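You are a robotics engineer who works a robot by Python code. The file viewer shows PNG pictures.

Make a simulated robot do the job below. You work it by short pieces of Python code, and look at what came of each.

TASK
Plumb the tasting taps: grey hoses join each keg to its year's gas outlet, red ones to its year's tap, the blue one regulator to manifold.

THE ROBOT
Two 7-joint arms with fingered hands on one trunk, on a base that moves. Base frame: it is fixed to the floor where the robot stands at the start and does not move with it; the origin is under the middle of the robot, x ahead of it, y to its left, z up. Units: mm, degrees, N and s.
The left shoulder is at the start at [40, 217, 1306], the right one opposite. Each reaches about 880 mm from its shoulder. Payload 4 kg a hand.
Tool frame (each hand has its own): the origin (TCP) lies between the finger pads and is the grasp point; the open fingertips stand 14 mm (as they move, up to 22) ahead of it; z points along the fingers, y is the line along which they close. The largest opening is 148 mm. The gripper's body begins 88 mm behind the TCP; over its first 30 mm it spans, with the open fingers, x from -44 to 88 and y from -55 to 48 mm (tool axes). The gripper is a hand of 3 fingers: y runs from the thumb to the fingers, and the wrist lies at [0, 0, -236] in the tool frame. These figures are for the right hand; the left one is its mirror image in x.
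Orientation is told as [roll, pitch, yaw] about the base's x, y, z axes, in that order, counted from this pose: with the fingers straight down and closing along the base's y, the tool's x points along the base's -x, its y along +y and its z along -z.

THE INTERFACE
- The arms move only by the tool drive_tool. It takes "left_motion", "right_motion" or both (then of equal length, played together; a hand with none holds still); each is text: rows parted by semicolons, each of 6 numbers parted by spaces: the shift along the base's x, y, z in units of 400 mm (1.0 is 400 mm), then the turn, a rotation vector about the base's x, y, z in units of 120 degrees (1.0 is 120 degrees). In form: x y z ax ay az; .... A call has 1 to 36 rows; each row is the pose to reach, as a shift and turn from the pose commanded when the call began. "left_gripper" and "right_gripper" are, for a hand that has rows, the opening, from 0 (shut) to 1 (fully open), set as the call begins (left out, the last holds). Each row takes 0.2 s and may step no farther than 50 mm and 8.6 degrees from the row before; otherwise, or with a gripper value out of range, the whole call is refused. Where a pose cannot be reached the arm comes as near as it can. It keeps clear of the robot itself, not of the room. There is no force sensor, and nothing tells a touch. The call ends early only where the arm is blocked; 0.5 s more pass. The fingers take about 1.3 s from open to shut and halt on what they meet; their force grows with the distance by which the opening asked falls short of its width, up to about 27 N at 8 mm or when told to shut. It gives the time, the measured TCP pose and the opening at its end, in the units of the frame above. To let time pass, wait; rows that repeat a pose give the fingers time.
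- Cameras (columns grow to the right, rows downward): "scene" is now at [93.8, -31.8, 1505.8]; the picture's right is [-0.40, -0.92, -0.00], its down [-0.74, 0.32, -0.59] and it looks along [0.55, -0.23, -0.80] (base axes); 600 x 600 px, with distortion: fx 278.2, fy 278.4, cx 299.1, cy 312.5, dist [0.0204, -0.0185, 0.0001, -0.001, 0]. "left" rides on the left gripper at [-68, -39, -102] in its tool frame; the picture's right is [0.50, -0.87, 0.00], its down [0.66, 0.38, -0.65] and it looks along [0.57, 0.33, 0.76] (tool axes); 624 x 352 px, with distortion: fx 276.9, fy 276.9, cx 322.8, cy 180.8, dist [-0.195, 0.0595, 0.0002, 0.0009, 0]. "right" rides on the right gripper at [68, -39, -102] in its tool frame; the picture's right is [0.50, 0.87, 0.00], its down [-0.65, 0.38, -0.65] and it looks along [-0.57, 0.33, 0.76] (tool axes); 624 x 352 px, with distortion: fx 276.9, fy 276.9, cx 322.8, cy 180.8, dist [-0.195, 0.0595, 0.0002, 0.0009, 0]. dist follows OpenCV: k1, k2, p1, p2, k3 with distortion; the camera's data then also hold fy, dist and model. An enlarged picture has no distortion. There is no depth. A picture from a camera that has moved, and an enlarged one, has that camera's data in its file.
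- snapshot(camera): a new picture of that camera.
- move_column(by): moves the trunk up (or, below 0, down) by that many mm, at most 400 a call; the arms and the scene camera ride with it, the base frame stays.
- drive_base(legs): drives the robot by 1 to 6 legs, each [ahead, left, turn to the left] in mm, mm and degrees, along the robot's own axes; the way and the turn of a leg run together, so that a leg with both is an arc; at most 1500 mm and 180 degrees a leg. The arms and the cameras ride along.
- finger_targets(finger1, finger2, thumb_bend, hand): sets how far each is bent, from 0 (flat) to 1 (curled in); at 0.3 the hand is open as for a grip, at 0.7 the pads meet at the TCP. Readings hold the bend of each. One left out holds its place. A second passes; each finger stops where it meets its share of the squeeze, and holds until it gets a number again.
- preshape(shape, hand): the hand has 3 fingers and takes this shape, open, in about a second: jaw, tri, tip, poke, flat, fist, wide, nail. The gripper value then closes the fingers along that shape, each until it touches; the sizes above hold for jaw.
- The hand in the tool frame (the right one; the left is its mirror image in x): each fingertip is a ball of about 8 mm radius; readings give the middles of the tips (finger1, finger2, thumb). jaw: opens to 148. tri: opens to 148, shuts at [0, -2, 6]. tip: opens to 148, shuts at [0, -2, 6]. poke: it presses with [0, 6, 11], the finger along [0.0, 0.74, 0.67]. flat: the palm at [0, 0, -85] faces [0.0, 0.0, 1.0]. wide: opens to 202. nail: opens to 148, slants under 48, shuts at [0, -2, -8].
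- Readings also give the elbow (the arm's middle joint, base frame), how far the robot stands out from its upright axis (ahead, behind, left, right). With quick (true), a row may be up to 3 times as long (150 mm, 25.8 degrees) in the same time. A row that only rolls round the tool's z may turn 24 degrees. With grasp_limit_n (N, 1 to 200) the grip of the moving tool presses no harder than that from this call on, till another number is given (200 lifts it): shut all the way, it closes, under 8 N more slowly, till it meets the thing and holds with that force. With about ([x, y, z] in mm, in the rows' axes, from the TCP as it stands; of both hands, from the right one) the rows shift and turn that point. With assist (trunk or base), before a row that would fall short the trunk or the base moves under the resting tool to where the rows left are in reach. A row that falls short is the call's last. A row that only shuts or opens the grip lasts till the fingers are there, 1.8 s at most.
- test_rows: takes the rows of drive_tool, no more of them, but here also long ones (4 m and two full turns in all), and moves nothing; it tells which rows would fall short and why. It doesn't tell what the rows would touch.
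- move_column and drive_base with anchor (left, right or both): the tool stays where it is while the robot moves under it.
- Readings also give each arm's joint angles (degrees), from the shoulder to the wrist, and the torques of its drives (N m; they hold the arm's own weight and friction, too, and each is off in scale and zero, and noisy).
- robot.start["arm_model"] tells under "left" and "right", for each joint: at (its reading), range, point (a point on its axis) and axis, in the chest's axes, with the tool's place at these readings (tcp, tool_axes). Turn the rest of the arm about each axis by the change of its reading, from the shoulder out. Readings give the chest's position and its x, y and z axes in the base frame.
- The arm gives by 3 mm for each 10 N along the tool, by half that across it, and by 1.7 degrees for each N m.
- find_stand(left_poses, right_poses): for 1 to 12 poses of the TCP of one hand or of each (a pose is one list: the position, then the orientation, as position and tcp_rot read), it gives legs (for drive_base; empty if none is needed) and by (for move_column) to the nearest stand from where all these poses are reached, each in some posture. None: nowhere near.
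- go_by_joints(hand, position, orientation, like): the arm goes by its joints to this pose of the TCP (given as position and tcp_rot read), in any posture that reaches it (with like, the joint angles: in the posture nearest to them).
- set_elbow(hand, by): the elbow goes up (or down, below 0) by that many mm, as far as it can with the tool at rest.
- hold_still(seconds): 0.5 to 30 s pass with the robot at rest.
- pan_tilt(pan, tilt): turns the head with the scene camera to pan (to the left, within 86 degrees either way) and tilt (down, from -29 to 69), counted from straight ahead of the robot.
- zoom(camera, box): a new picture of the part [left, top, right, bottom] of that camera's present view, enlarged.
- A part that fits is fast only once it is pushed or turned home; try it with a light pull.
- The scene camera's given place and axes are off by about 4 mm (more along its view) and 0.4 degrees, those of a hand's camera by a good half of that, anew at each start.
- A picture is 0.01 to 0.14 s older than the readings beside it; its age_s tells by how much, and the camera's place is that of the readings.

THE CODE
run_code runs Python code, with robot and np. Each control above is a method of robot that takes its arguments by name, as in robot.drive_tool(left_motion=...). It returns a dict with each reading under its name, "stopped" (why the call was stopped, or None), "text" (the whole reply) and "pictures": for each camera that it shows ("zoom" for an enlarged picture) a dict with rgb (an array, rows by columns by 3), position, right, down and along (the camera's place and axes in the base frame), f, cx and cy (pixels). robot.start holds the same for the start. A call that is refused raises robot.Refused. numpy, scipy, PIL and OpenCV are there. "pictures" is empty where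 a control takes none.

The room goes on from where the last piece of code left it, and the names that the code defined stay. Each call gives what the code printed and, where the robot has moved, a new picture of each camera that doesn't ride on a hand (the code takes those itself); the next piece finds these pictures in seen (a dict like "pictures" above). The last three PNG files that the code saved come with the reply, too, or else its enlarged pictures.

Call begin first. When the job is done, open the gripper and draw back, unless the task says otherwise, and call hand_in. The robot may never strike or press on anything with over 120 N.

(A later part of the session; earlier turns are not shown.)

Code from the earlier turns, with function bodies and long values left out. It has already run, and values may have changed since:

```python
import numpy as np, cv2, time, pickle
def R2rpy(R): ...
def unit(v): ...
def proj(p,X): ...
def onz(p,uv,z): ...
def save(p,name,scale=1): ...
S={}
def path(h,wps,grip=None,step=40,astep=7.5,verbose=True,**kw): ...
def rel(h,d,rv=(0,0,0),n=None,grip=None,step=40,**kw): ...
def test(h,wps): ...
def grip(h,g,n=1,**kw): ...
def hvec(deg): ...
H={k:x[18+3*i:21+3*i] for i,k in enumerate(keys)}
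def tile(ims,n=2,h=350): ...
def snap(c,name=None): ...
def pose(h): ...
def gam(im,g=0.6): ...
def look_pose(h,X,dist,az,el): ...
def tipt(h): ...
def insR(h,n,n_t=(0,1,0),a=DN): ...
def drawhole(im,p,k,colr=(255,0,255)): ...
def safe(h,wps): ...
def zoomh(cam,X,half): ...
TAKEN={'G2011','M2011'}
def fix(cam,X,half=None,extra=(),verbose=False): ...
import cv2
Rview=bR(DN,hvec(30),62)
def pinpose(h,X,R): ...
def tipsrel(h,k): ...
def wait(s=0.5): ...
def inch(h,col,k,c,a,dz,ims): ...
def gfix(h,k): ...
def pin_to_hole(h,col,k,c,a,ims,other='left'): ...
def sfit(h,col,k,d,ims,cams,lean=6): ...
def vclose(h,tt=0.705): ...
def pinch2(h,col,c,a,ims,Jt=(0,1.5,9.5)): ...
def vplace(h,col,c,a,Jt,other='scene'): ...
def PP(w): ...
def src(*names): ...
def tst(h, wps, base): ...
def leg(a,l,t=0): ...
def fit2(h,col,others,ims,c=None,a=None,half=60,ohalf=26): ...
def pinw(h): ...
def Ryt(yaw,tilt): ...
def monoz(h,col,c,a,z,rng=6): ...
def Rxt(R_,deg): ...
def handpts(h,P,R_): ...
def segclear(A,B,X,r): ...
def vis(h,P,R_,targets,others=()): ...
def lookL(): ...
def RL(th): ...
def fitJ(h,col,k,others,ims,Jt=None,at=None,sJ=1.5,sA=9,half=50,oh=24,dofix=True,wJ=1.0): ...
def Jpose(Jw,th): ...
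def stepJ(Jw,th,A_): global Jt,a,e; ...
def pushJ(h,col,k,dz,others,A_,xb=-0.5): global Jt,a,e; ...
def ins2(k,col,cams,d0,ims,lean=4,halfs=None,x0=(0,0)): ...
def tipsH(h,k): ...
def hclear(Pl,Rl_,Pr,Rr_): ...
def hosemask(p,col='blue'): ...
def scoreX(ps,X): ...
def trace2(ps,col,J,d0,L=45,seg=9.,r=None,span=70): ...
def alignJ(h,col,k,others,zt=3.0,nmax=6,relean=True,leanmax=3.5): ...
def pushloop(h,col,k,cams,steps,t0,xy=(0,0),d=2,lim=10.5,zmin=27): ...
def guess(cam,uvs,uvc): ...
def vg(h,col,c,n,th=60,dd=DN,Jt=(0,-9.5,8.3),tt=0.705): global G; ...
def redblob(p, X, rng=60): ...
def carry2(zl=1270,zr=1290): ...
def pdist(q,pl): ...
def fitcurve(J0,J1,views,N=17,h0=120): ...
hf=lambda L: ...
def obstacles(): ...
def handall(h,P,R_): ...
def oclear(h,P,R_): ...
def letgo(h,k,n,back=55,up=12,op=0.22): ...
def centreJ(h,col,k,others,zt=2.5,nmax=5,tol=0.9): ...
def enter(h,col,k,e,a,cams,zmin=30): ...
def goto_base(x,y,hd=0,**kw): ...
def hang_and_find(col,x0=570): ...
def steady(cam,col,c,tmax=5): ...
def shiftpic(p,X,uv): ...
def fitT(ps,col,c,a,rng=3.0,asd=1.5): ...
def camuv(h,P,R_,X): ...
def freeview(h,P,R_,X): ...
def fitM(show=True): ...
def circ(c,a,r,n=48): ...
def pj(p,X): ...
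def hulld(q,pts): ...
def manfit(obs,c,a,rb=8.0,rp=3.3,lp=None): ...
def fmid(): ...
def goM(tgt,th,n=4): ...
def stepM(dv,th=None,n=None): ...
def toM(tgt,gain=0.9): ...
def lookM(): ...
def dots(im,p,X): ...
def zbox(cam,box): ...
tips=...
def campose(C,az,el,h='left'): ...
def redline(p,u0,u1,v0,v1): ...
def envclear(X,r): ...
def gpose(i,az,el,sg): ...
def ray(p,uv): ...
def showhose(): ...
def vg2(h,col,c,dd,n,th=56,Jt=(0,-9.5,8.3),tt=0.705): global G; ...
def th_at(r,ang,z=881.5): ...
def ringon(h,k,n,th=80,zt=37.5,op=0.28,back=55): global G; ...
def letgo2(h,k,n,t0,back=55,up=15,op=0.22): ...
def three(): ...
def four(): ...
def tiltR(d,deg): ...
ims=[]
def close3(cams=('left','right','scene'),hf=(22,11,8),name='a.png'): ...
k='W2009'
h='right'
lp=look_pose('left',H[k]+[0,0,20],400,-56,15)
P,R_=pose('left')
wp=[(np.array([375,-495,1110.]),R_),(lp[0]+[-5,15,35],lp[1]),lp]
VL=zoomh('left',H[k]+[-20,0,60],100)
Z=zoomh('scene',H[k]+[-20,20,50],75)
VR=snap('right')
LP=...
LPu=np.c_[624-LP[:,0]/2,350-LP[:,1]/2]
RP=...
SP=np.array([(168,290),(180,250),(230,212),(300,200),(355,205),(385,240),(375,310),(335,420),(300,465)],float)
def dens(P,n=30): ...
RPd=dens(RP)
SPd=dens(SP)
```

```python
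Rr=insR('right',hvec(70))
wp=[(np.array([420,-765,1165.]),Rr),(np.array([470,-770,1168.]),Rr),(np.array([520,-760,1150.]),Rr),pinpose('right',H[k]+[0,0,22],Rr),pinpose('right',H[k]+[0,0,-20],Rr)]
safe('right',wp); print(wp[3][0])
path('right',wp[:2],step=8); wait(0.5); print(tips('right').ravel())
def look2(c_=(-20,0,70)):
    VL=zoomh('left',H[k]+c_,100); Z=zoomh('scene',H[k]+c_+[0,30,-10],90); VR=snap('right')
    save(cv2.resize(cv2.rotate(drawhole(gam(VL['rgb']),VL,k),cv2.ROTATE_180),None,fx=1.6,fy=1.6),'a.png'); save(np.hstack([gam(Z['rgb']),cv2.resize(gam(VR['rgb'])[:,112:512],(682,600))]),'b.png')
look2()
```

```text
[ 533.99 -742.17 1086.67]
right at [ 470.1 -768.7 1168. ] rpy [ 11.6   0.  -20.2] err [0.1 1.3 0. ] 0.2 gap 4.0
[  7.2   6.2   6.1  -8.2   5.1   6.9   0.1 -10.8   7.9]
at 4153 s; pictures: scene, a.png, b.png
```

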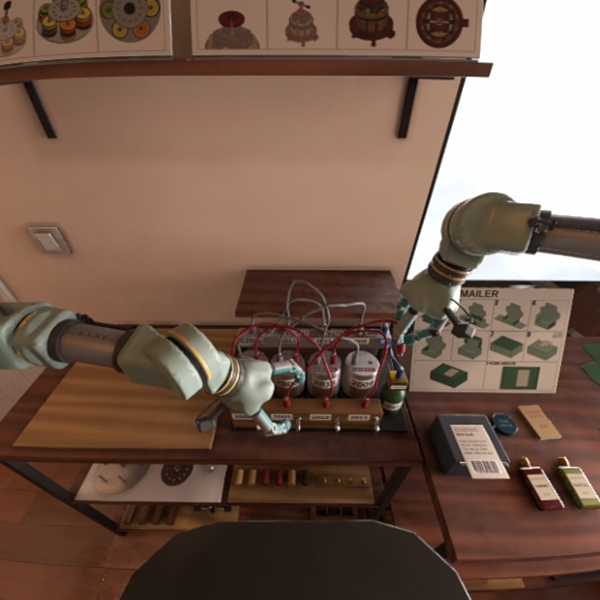

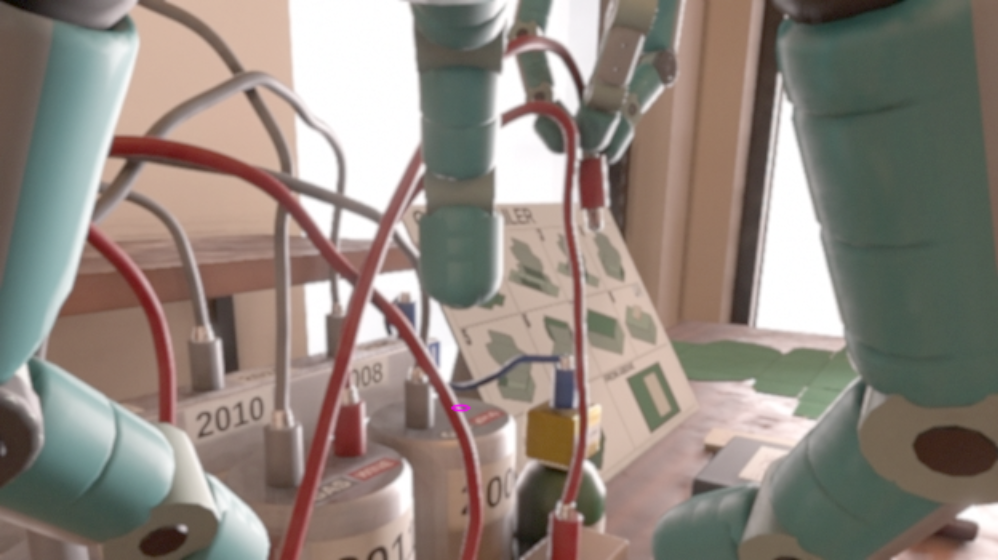

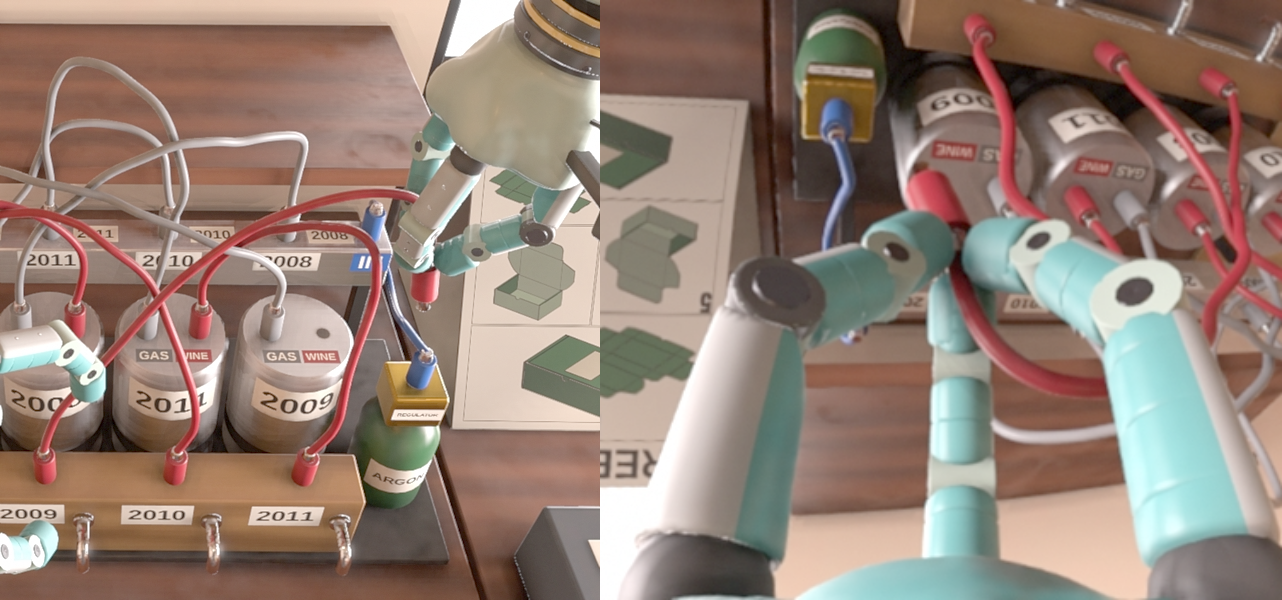

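```python
path('right',[(np.array([515,-760,1155.]),Rr),(np.array([532,-748,1120.]),Rr)],step=8); wait(0.5); print(tips('right').ravel()); look2((-20,0,60))
```

```text
right at [ 531.4 -746.  1119.5] rpy [ 11.6   0.  -20.1] err [-0.6  2.  -0.5] 0.1 gap 3.4
[  7.1   5.1   6.2  -8.2   5.1   6.9   0.1 -10.8   7.9]
at 4158 s; pictures: scene, a.png, b.png
```

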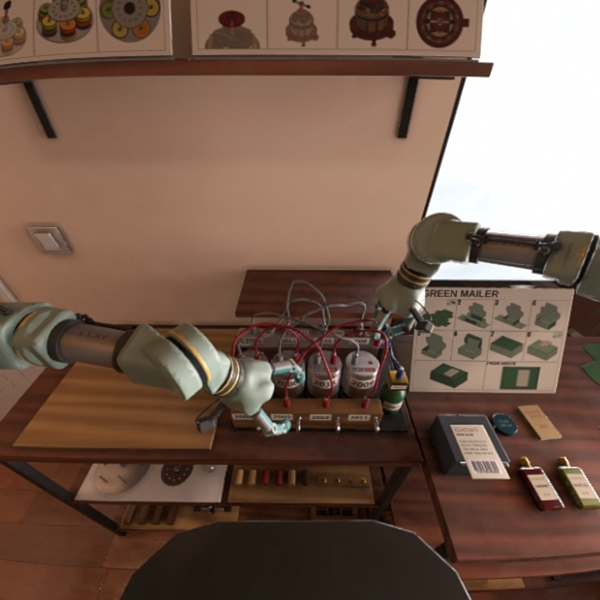

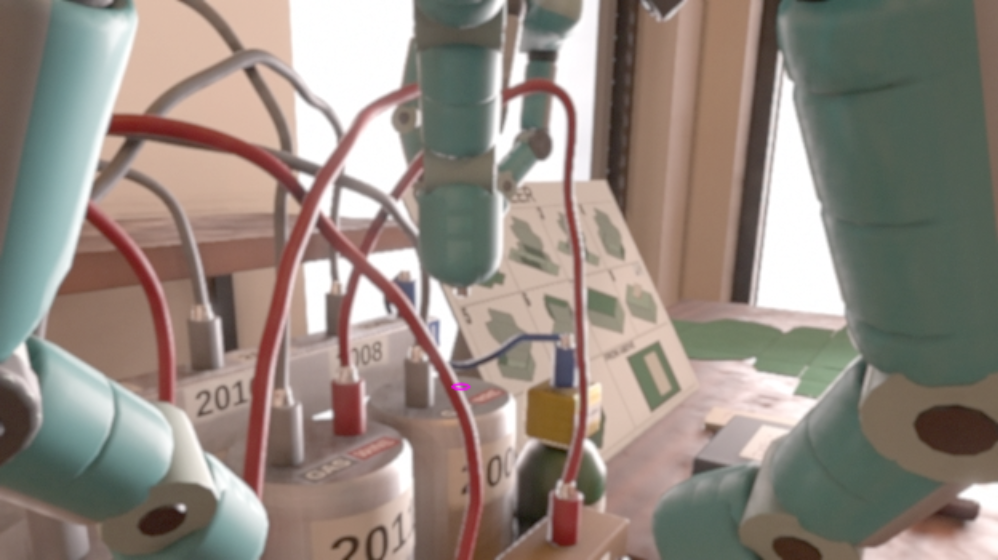

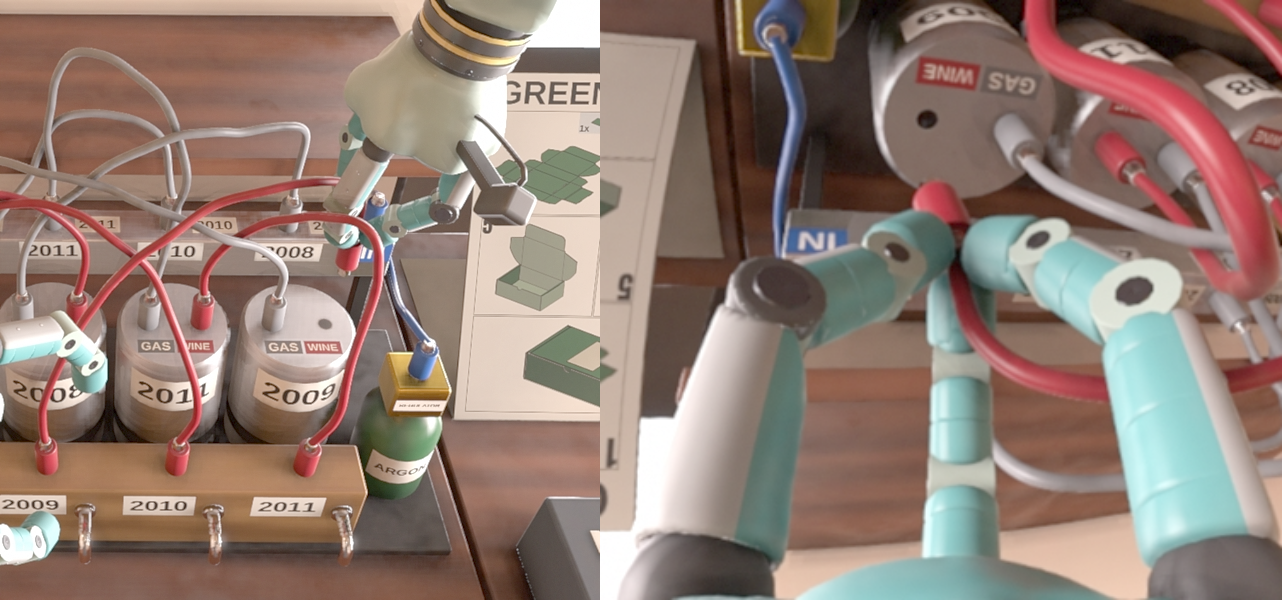

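```python
lp=look_pose('left',H[k]+[0,0,42],395,-50,12); safe('left',[lp]); path('left',[lp],step=10,verbose=False)
path('right',[pinpose('right',H[k]+[0,0,22],Rr)],step=7); wait(0.8); print(tips('right').ravel())
e,a=fitJ(h,'red',k,['left','scene'],ims,Jt=(0.5,-3,12),at=(0.0,-0.15,0.98))
save(tile(ims),'a.png')
```

```text
right at [ 532.8 -743.5 1087.4] rpy [ 11.7  -0.1 -20.2] err [-1.19 -1.33  0.73] 0.2 gap 3.0
[  7.1   5.1   6.2  -8.2   5.1   6.9   0.1 -10.8   7.9]
left no holes
pin [ 3.6  1.1 21.4] lean [3.7 3.1] J [ 0.7 -1.4 66.2] Jt [-0.2 -3.3 10.6] at [-0.04 -0.13  0.99] [26, 50, 37] tq 19.4 [  7.1   5.1   6.2  -8.2   5.1   6.9   0.1 -10.8   7.9]
at 4166 s; pictures: scene, a.png
```

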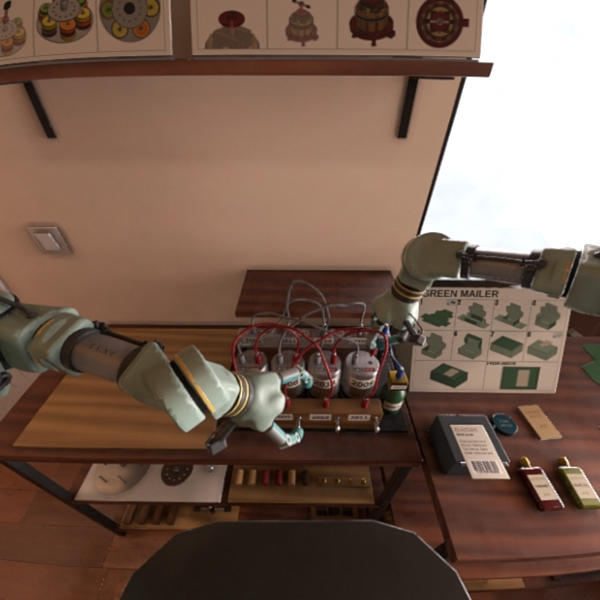

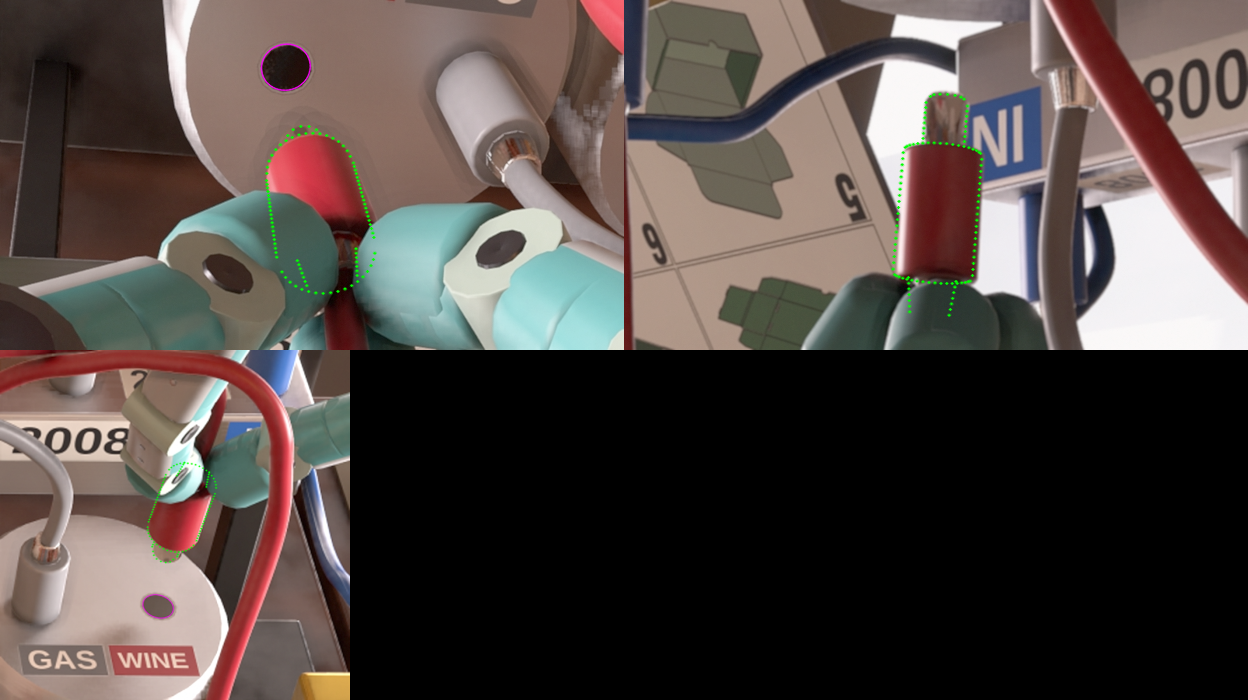

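```python
Rr=insR('right',hvec(70)); P,R_=pose('right'); tipw=P+R_@tipt('right')
tg=tipw-e+[0,0,7]
path('right',[pinpose('right',tg,Rr)],step=5); wait(0.8)
e,a=centreJ(h,'red',k,['left','scene'],zt=2.8)
save(tile(ims),'a.png'); close3(('right','left','scene'),name='b.png')
```

```text
right at [ 532.4 -741.3 1074.4] rpy [  7.2   2.5 -19.9] err [-0.99  0.33  3.07] 0.5 gap 3.0
right no holes
left no holes
scene no holes
pin [-0.7  2.2  7.4] lean [-1.6  1. ] J [ 0.6  1.4 52.2] Jt [-0.9 -3.1 12.5] at [-0.01 -0.12  0.99] [24, 48, 35] tq 19.51 [  7.1   5.1   6.2  -8.2   5.1   6.9   0.1 -11.    6.8]
right no holes
left no holes
scene no holes
pin [-0.8 -2.1  2. ] lean [-0.9 -2.4] J [-0.1 -0.2 46.9] Jt [ 0.5 -1.5 12. ] at [-0.04 -0.17  0.98] [27, 45, 40] tq 20.01 [  7.1   5.1   6.2  -8.2   5.1   6.9   0.1 -11.    6.8]
right no holes
left no holes
scene no holes
pin [1.9 0.2 2.6] lean [ 1.8 -3.4] J [ 0.4  2.9 47.4] Jt [ 1.3 -0.3 11.8] at [-0.09 -0.17  0.98] [24, 41, 38] tq 19.79 [  7.1   5.1   6.2  -8.2   5.1   6.9   0.1 -11.    6.8]
right no holes
left no holes
scene no holes
pin [-1.   0.9  3.2] lean [-1.6 -1.4] J [ 0.3  2.  48. ] Jt [-0.5 -1.3 11.8] at [-0.02 -0.16  0.99] [26, 46, 39] tq 19.68 [  7.1   5.1   6.2  -8.2   5.1   6.9   0.1 -11.    6.8]
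right no holes
left no holes
scene no holes
pin [-0.3  0.1  2.2] lean [-2.  -1.4] J [ 1.3  1.2 47.1] Jt [-0.8 -0.4 12. ] at [-0.02 -0.16  0.99] [24, 44, 39] tq 19.72 [  7.1   5.1   6.2  -8.2   5.1   6.9   0.1 -11.    6.8]
at 4175 s; pictures: scene, a.png, b.png
```

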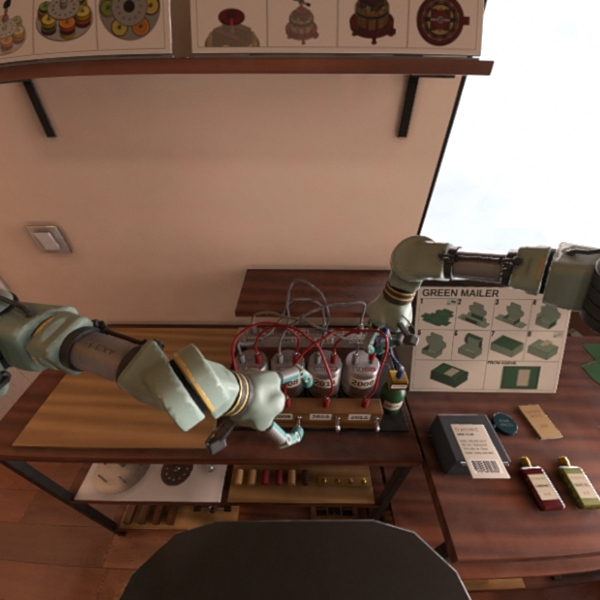

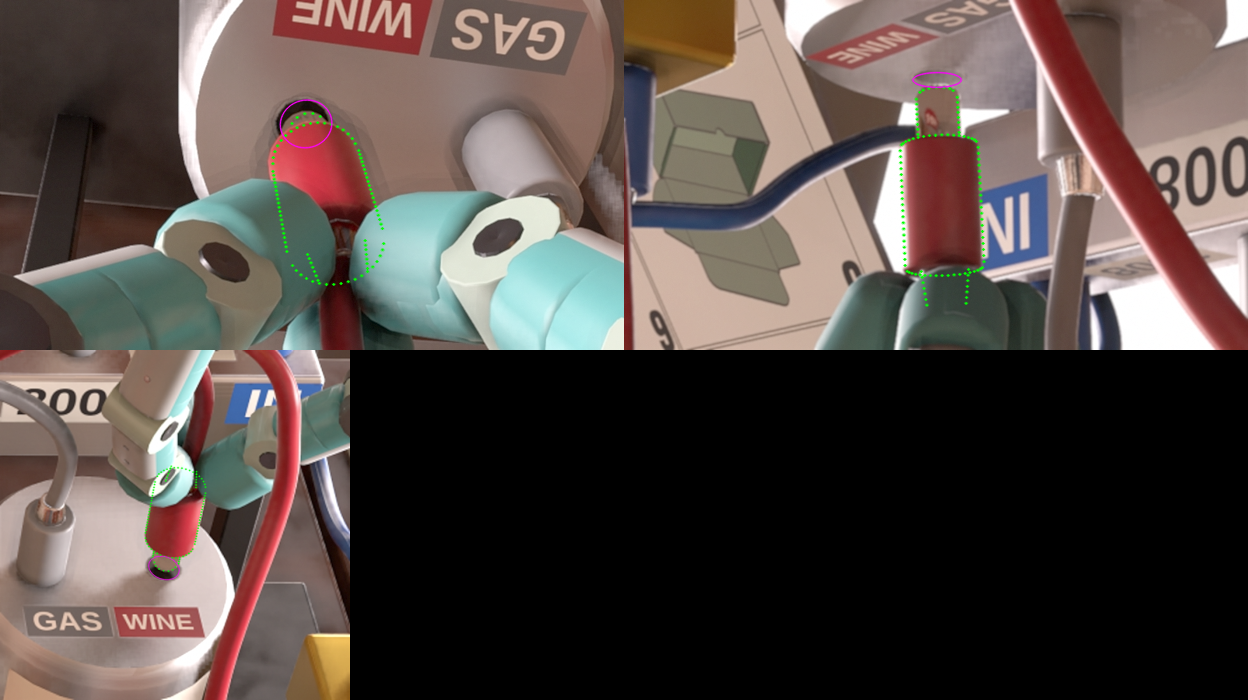

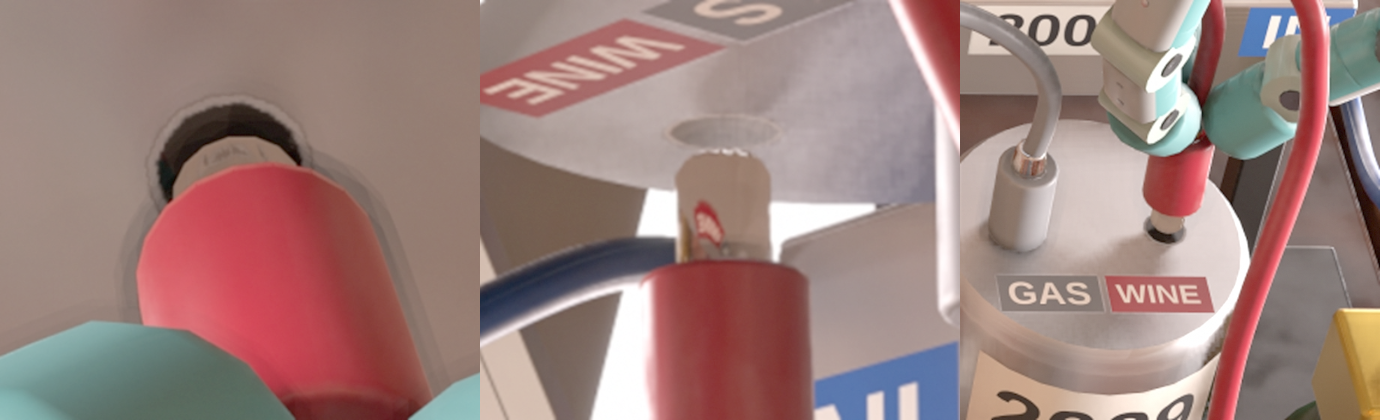

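```python
t0=S[h+'_joint torques'][0]; T0=tipsH(h,k).mean(0); print(T0)
rel(h,[0,0,-5],n=5); wait(0.7); print(tipsH(h,k).mean(0).round(1),t0-S[h+'_joint torques'][0]); close3(('right','left','scene'))
```

```text
right no holes
[ 0.86  0.79 52.47]
right no holes
[ 0.3  2.1 48.4] 0.04999999999999716
at 4177 s; pictures: scene, a.png
```

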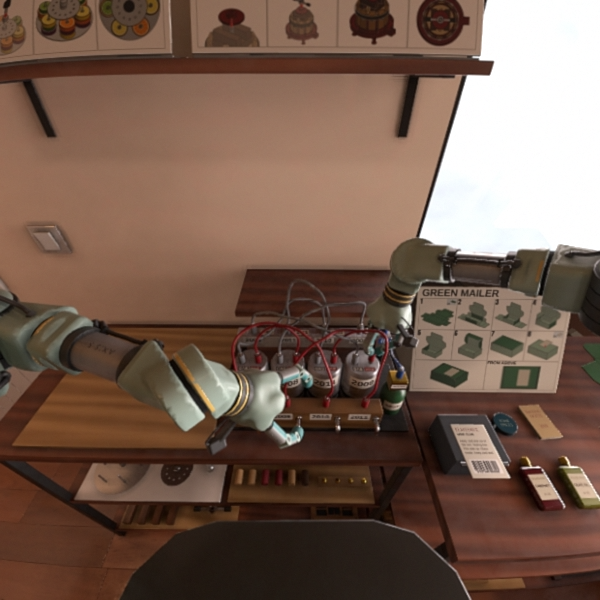

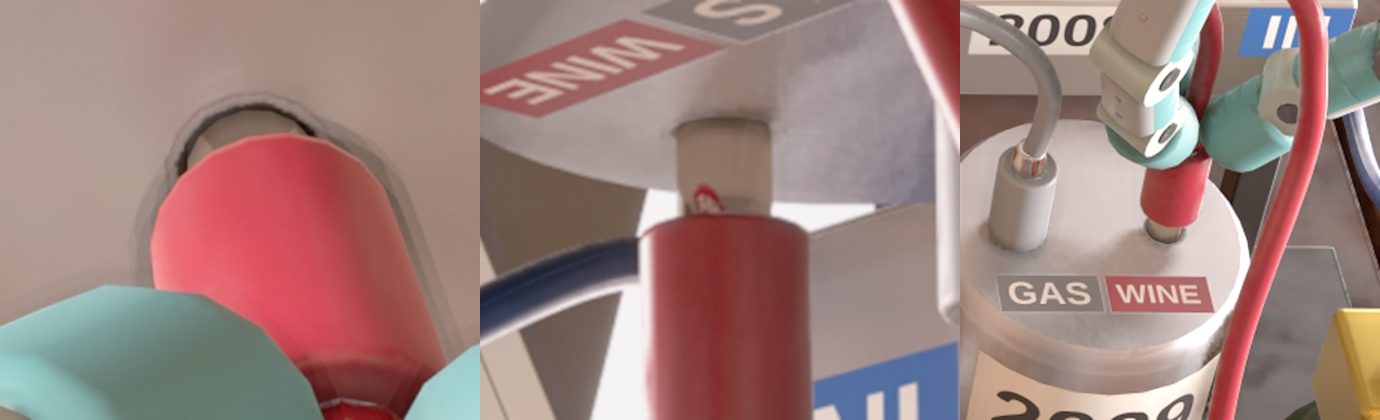

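```python
def pushJ(h,col,k,cams,n,t0,d,lim=10,dz=2.2,zmin=30):
    cor=np.zeros(2); A_=[]
    for i in range(n):
        rel(h,[cor[0],cor[1],-dz],n=3); wait(0.5)
        T=tipsH(h,k); dt=t0-S[h+'_joint torques'][0]; print(' tips',T.mean(0).round(1),'dtq %.1f'%dt,tips(h).ravel(),end=' ')
        A_=[]; d,c,a=ins2(k,col,cams,min(11,d+dz*0.4),A_,lean=3); Jv=c-20.7*a-H[k]
        cor=np.clip(-0.55*Jv[:2],-1.8,1.8)
        if dt>lim or (d>11 and dt>7.5) or T.mean(0)[2]<zmin or np.hypot(*T.mean(0)[:2])>7: break
    return d,A_
d,A_=pushJ(h,'red',k,['right','left','scene'],8,t0,2)
close3(('right','left','scene')); save(tile(A_),'b.png')
```

```text
right no holes
 tips [ 2.2  1.2 48. ] dtq 0.4 [  7.1   5.1   6.2  -8.2   5.1   6.9   0.1 -11.    6.8] right no holes
left no holes
scene no holes
W2009 depth 2.6 lean -1.4 -2.0 J [ 1.3  1.6 42.3] sc [29, 46, 38]
right no holes
 tips [-0.9  0.7 44.9] dtq 2.3 [  7.1   5.1   6.2  -8.2   5.1   6.9   0.1 -11.    6.8] right no holes
left no holes
scene no holes
W2009 depth 3.3 lean 3.2 -1.9 J [-2.2  1.4 41.5] sc [22, 40, 39]
right no holes
 tips [ 1.5  1.2 43.2] dtq 2.6 [  6.9   6.7   5.8  -7.5   5.3   5.4   0.1 -11.    6.8] right no holes
left no holes
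scene no holes
W2009 depth 6.4 lean -0.9 -0.3 J [ 0.9  0.4 38.5] sc [23, 39, 32]
right no holes
 tips [ 0.9 -0.5 42.5] dtq 3.4 [  6.9   6.7   5.8  -7.5   5.3   5.4   0.1 -11.    6.8] right no holes
left no holes
scene no holes
W2009 depth 7.0 lean -1.1 -0.9 J [ 1.   0.2 37.9] sc [21, 37, 31]
right no holes
 tips [ 2.8 -0.9 41.8] dtq 3.4 [  6.7   5.6   3.9  -7.5   5.3   5.4   0.1 -11.    6.8] right no holes
left no holes
scene no holes
W2009 depth 7.0 lean -0.2 1.1 J [ 0.4 -0.8 37.9] sc [18, 41, 30]
right no holes
 tips [ 1.2  1.1 40.6] dtq 3.4 [ 7.3  8.   4.3 -9.4  6.2  6.9  0.1 -7.6  6. ] right no holes
left no holes
scene no holes
W2009 depth 7.7 lean -0.9 -4.7 J [ 1.   2.9 37.1] sc [22, 35, 28]
right no holes
 tips [ 0.3 -0.4 38.5] dtq 6.0 [ 6.8  5.8  5.3 -9.4  4.6  7.7  0.2 -9.1  6.6] right no holes
left no holes
scene no holes
W2009 depth 10.0 lean 4.4 0.8 J [-2.3 -0.1 34.8] sc [24, 27, 32]
right no holes
 tips [ 3.4 -1.  35.8] dtq 4.5 [ 6.7  8.   5.7 -9.8  6.4  6.6 -0.6 -7.9  6. ] right no holes
left no holes
scene no holes
W2009 depth 11.8 lean 5.3 -3.3 J [-2.6  1.8 32.9] sc [20, 9, 37]
at 4190 s; pictures: scene, a.png, b.png
```

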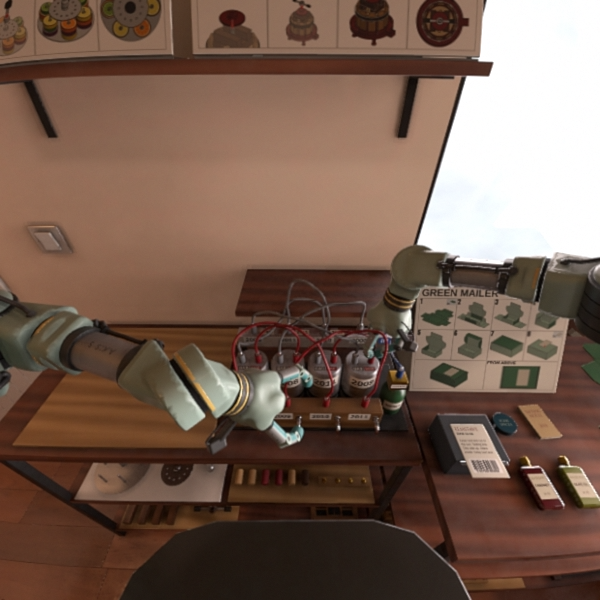

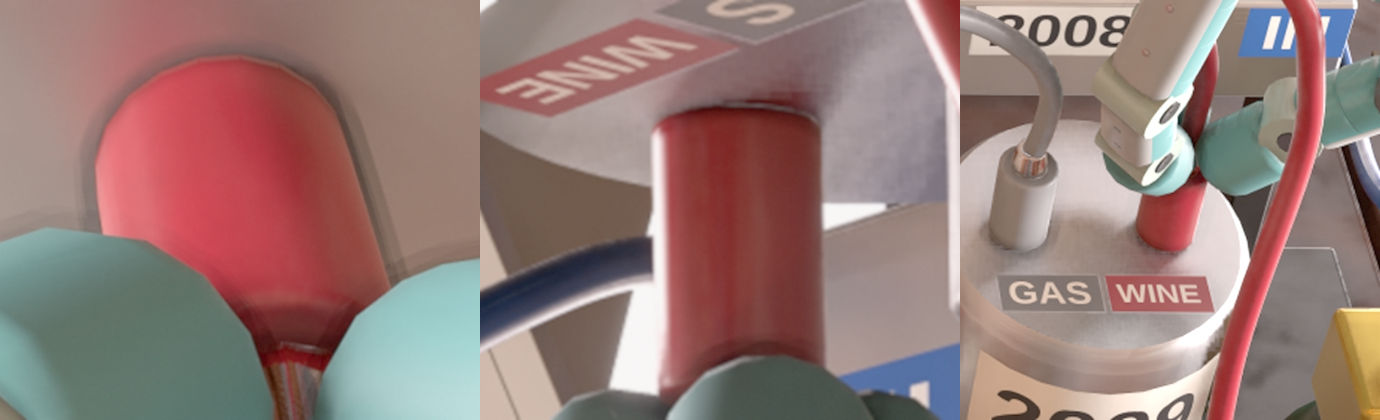

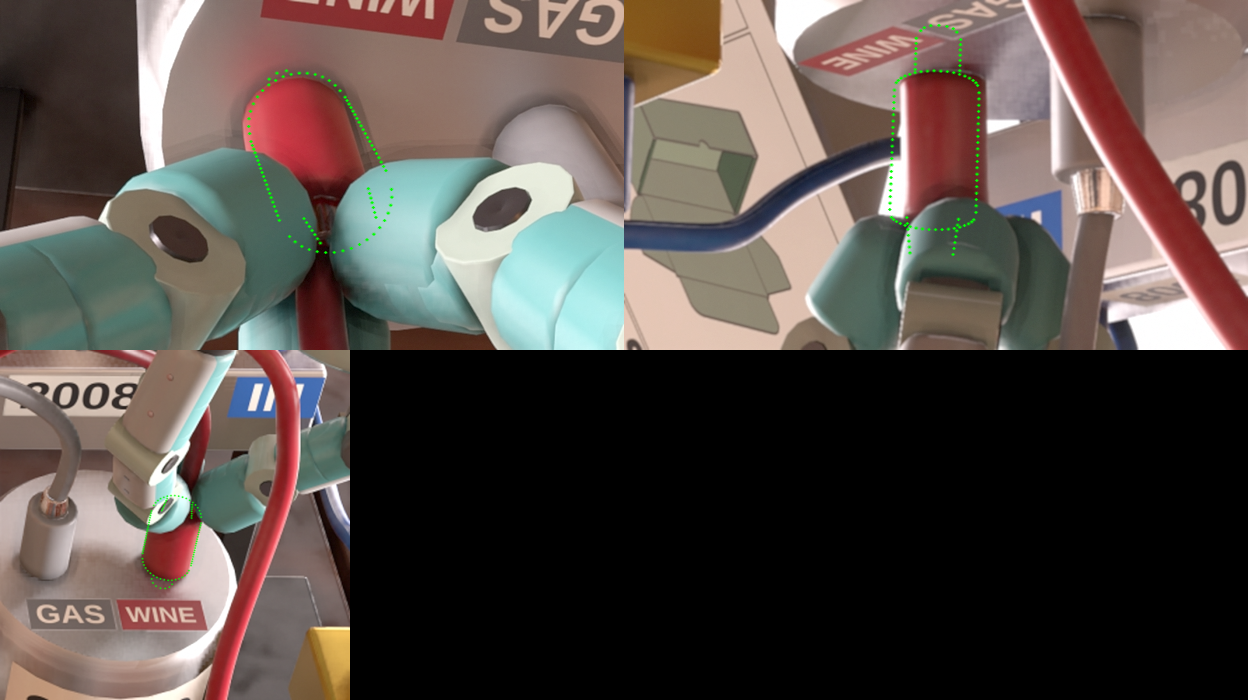

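```python
for i in range(2):
    rel(h,[-1.2,0.3,-2],n=3); wait(0.5); dt=t0-S[h+'_joint torques'][0]; print(tipsH(h,k).mean(0).round(1),dt,tips(h).ravel())
    if dt>7: break
close3(('right','left','scene'),name='c.png')
for i in range(6):
    rel(h,[0,0,3],n=2); wait(0.4); dt=t0-S[h+'_joint torques'][0]
    if dt<2.5: break
print(i,dt,tipsH(h,k).mean(0).round(1)); grip(h,0.2,3); wait(0.5); rel(h,[0,0,6],n=2); wait(0.5); TAKEN.add(k)
look2((-20,0,60))
```

```text
right no holes
[ 2.2 -0.3 35.4] 5.3199999999999985 [ 6.7  8.   5.7 -9.8  6.4  6.6 -0.6 -7.9  6. ]
right no holes
[ 0.3  0.7 35.7] 8.29 [ 6.7  9.2  6.1 -9.1  7.4  6.5  0.5 -7.1  5.4]
right no holes
2 0.6899999999999977 [-0.4 -1.2 36.1]
at 4201 s; pictures: scene, c.png, a.png, b.png
```

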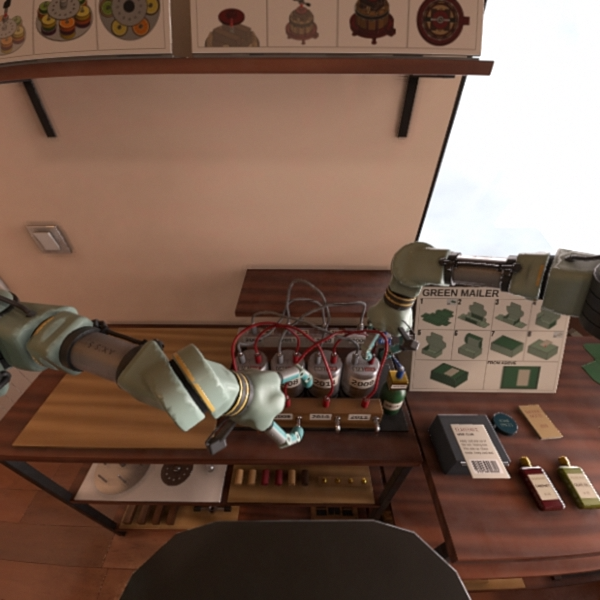

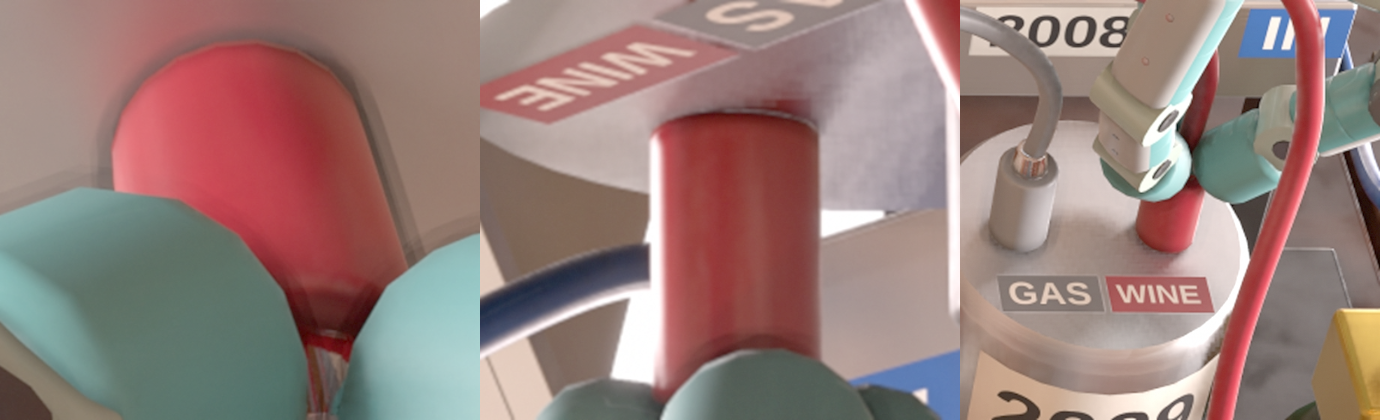

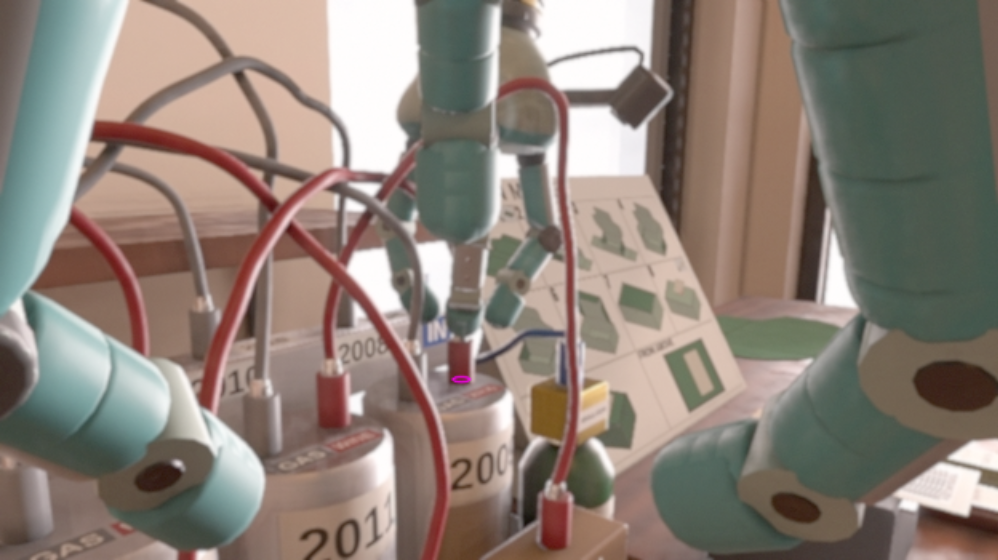

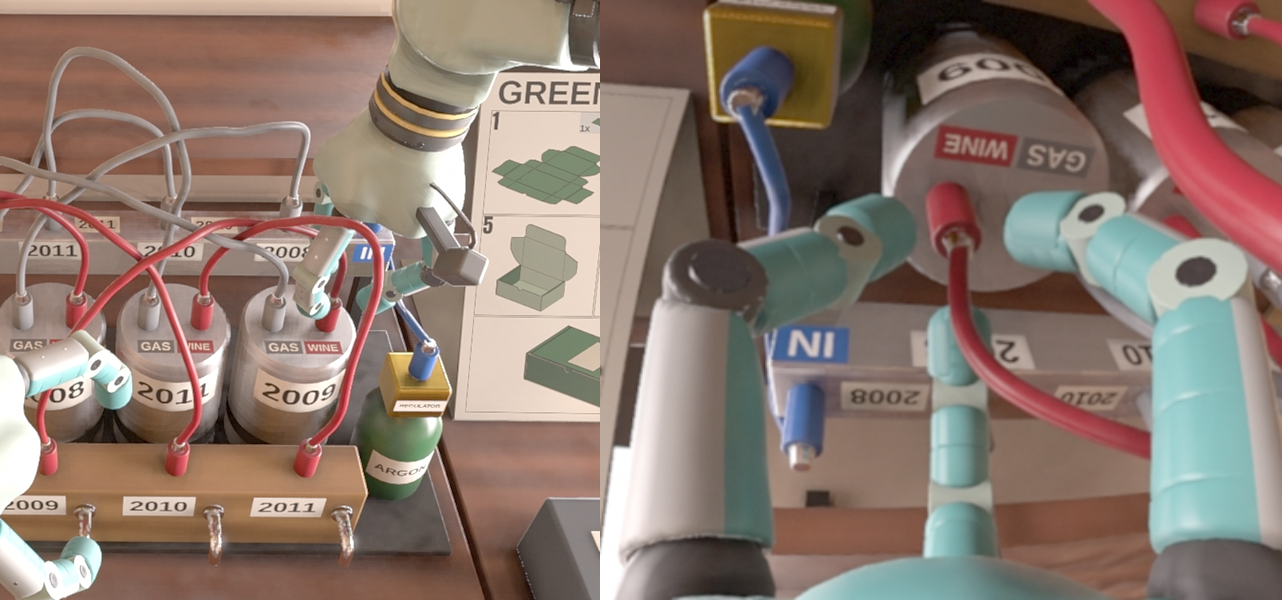

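```python
rel(h,[-4,-35,20],n=6); rel(h,[0,-20,45],n=6); wait(0.3); j0=gam(snap('right')['rgb']); rel(h,[0,-20,85],n=8); wait(0.5)
look2((-20,0,60)); save(j0,'c.png')
```

```text
at 4208 s; pictures: scene, a.png, b.png, c.png
```

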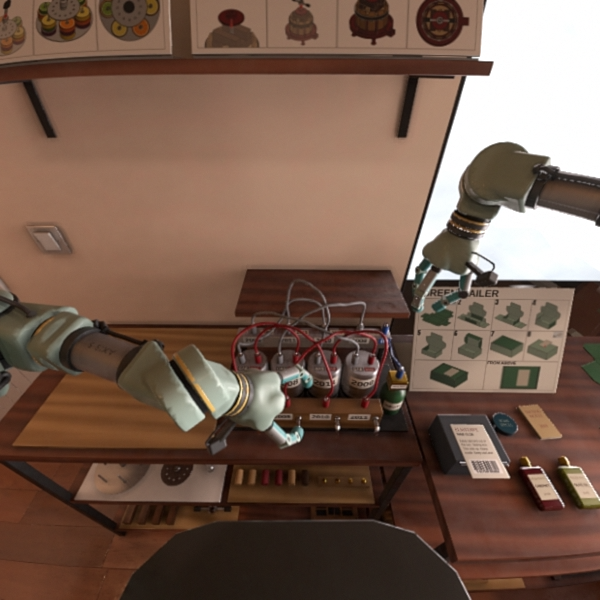

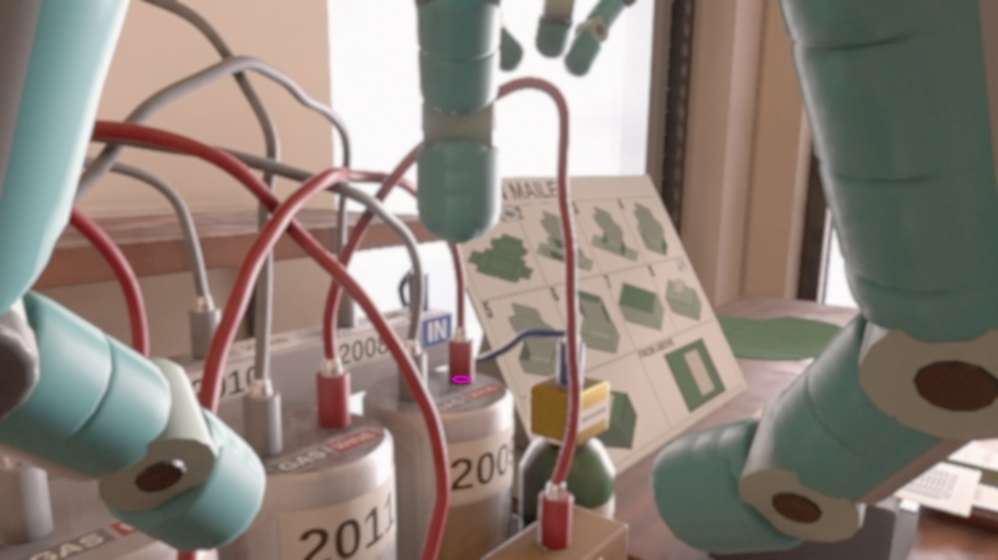

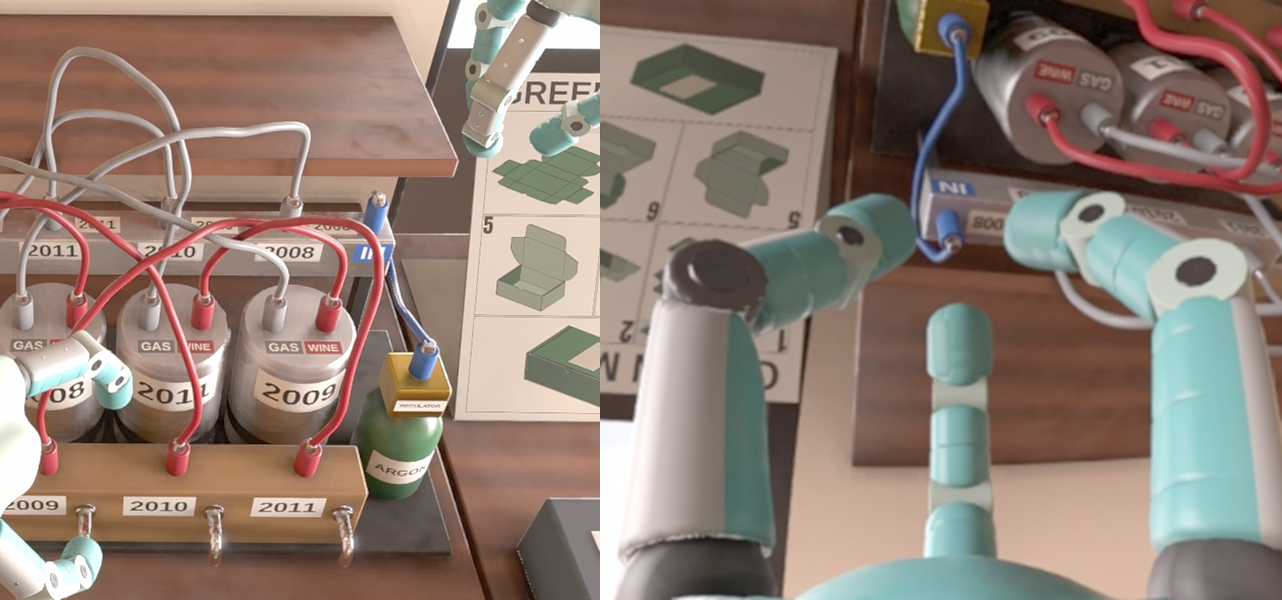

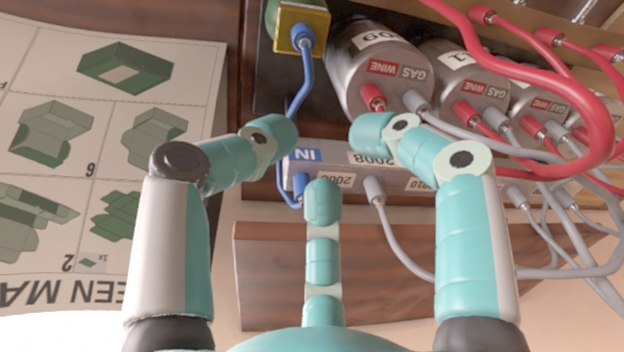

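```python
tr=(np.array([400,-830,1230.]),Rview); safe('right',[tr]); path('right',[tr],grip=0.5,step=20)
def graze(cam,keys,half=15,name='a.png',cols=4):
    o=[]
    for kk in keys:
        p=zoomh(cam,H[kk]+[0,0,8],half); im=cv2.rotate(gam(p['rgb']),cv2.ROTATE_180)[:,157:467].copy()
        v=p['position']-H[kk]; el=np.degrees(np.arcsin(v[2]/np.linalg.norm(v)))
        cv2.putText(im,'%s el%.0f'%(kk,el),(5,342),0,0.65,(0,255,0),2); o.append(im)
    while len(o)%cols: o.append(np.zeros_like(o[0]))
    save(np.vstack([np.hstack(o[i:i+cols]) for i in range(0,len(o),cols)]),name)
lp=look_pose('left',H['W2011']+[0,0,25],370,-48,1); print(lp[0],test('left',[lp])[:300])
```

```text
right at [ 397.6 -830.6 1230.7] rpy [ 28.3   0.  -59.9] err [-2.4 -0.6  0.7] 0.3 gap 73.8
[ 372.72 -469.39 1030.68] every row is in reach
left fingertips at the last pose, as now bent (base frame): [[333.0, -488.0, 1010.0], [397.0, -496.0, 1064.0], [395.0, -432.0, 1010.0]]
at 4210 s; pictures: scene
```

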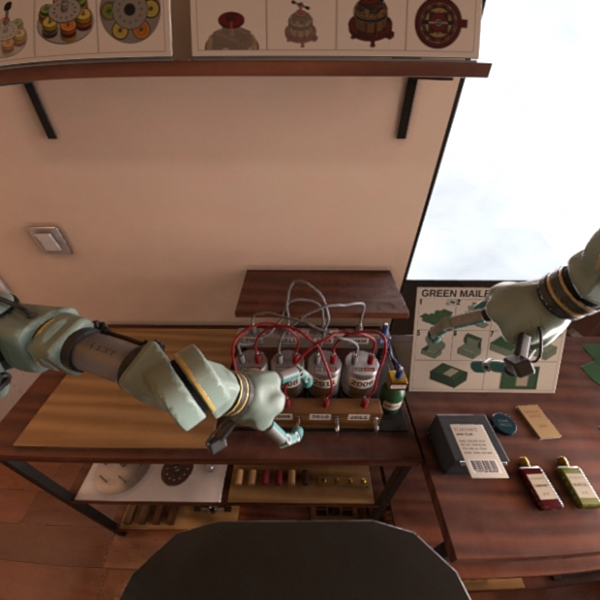

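```python
lp=look_pose('left',H['W2011']+[0,0,25],385,-47,1); safe('left',[lp]); path('left',[(lp[0]+[-5,-20,30],lp[1]),lp],step=12,astep=4); wait(0.6)
graze('left',['G2010','W2010','G2008','W2008','G2011','W2011','G2009','W2009'])
save(cv2.resize(cv2.rotate(gam(snap('left')['rgb']),cv2.ROTATE_180),None,fx=2,fy=2),'b.png')
```

```text
left at [ 362.4 -516.5 1082.1] rpy [ 24.3  35.1 168.8] err [  3.02 -55.23  51.15] 6.8 gap 80.5
at 4211 s; pictures: scene, a.png, b.png
```

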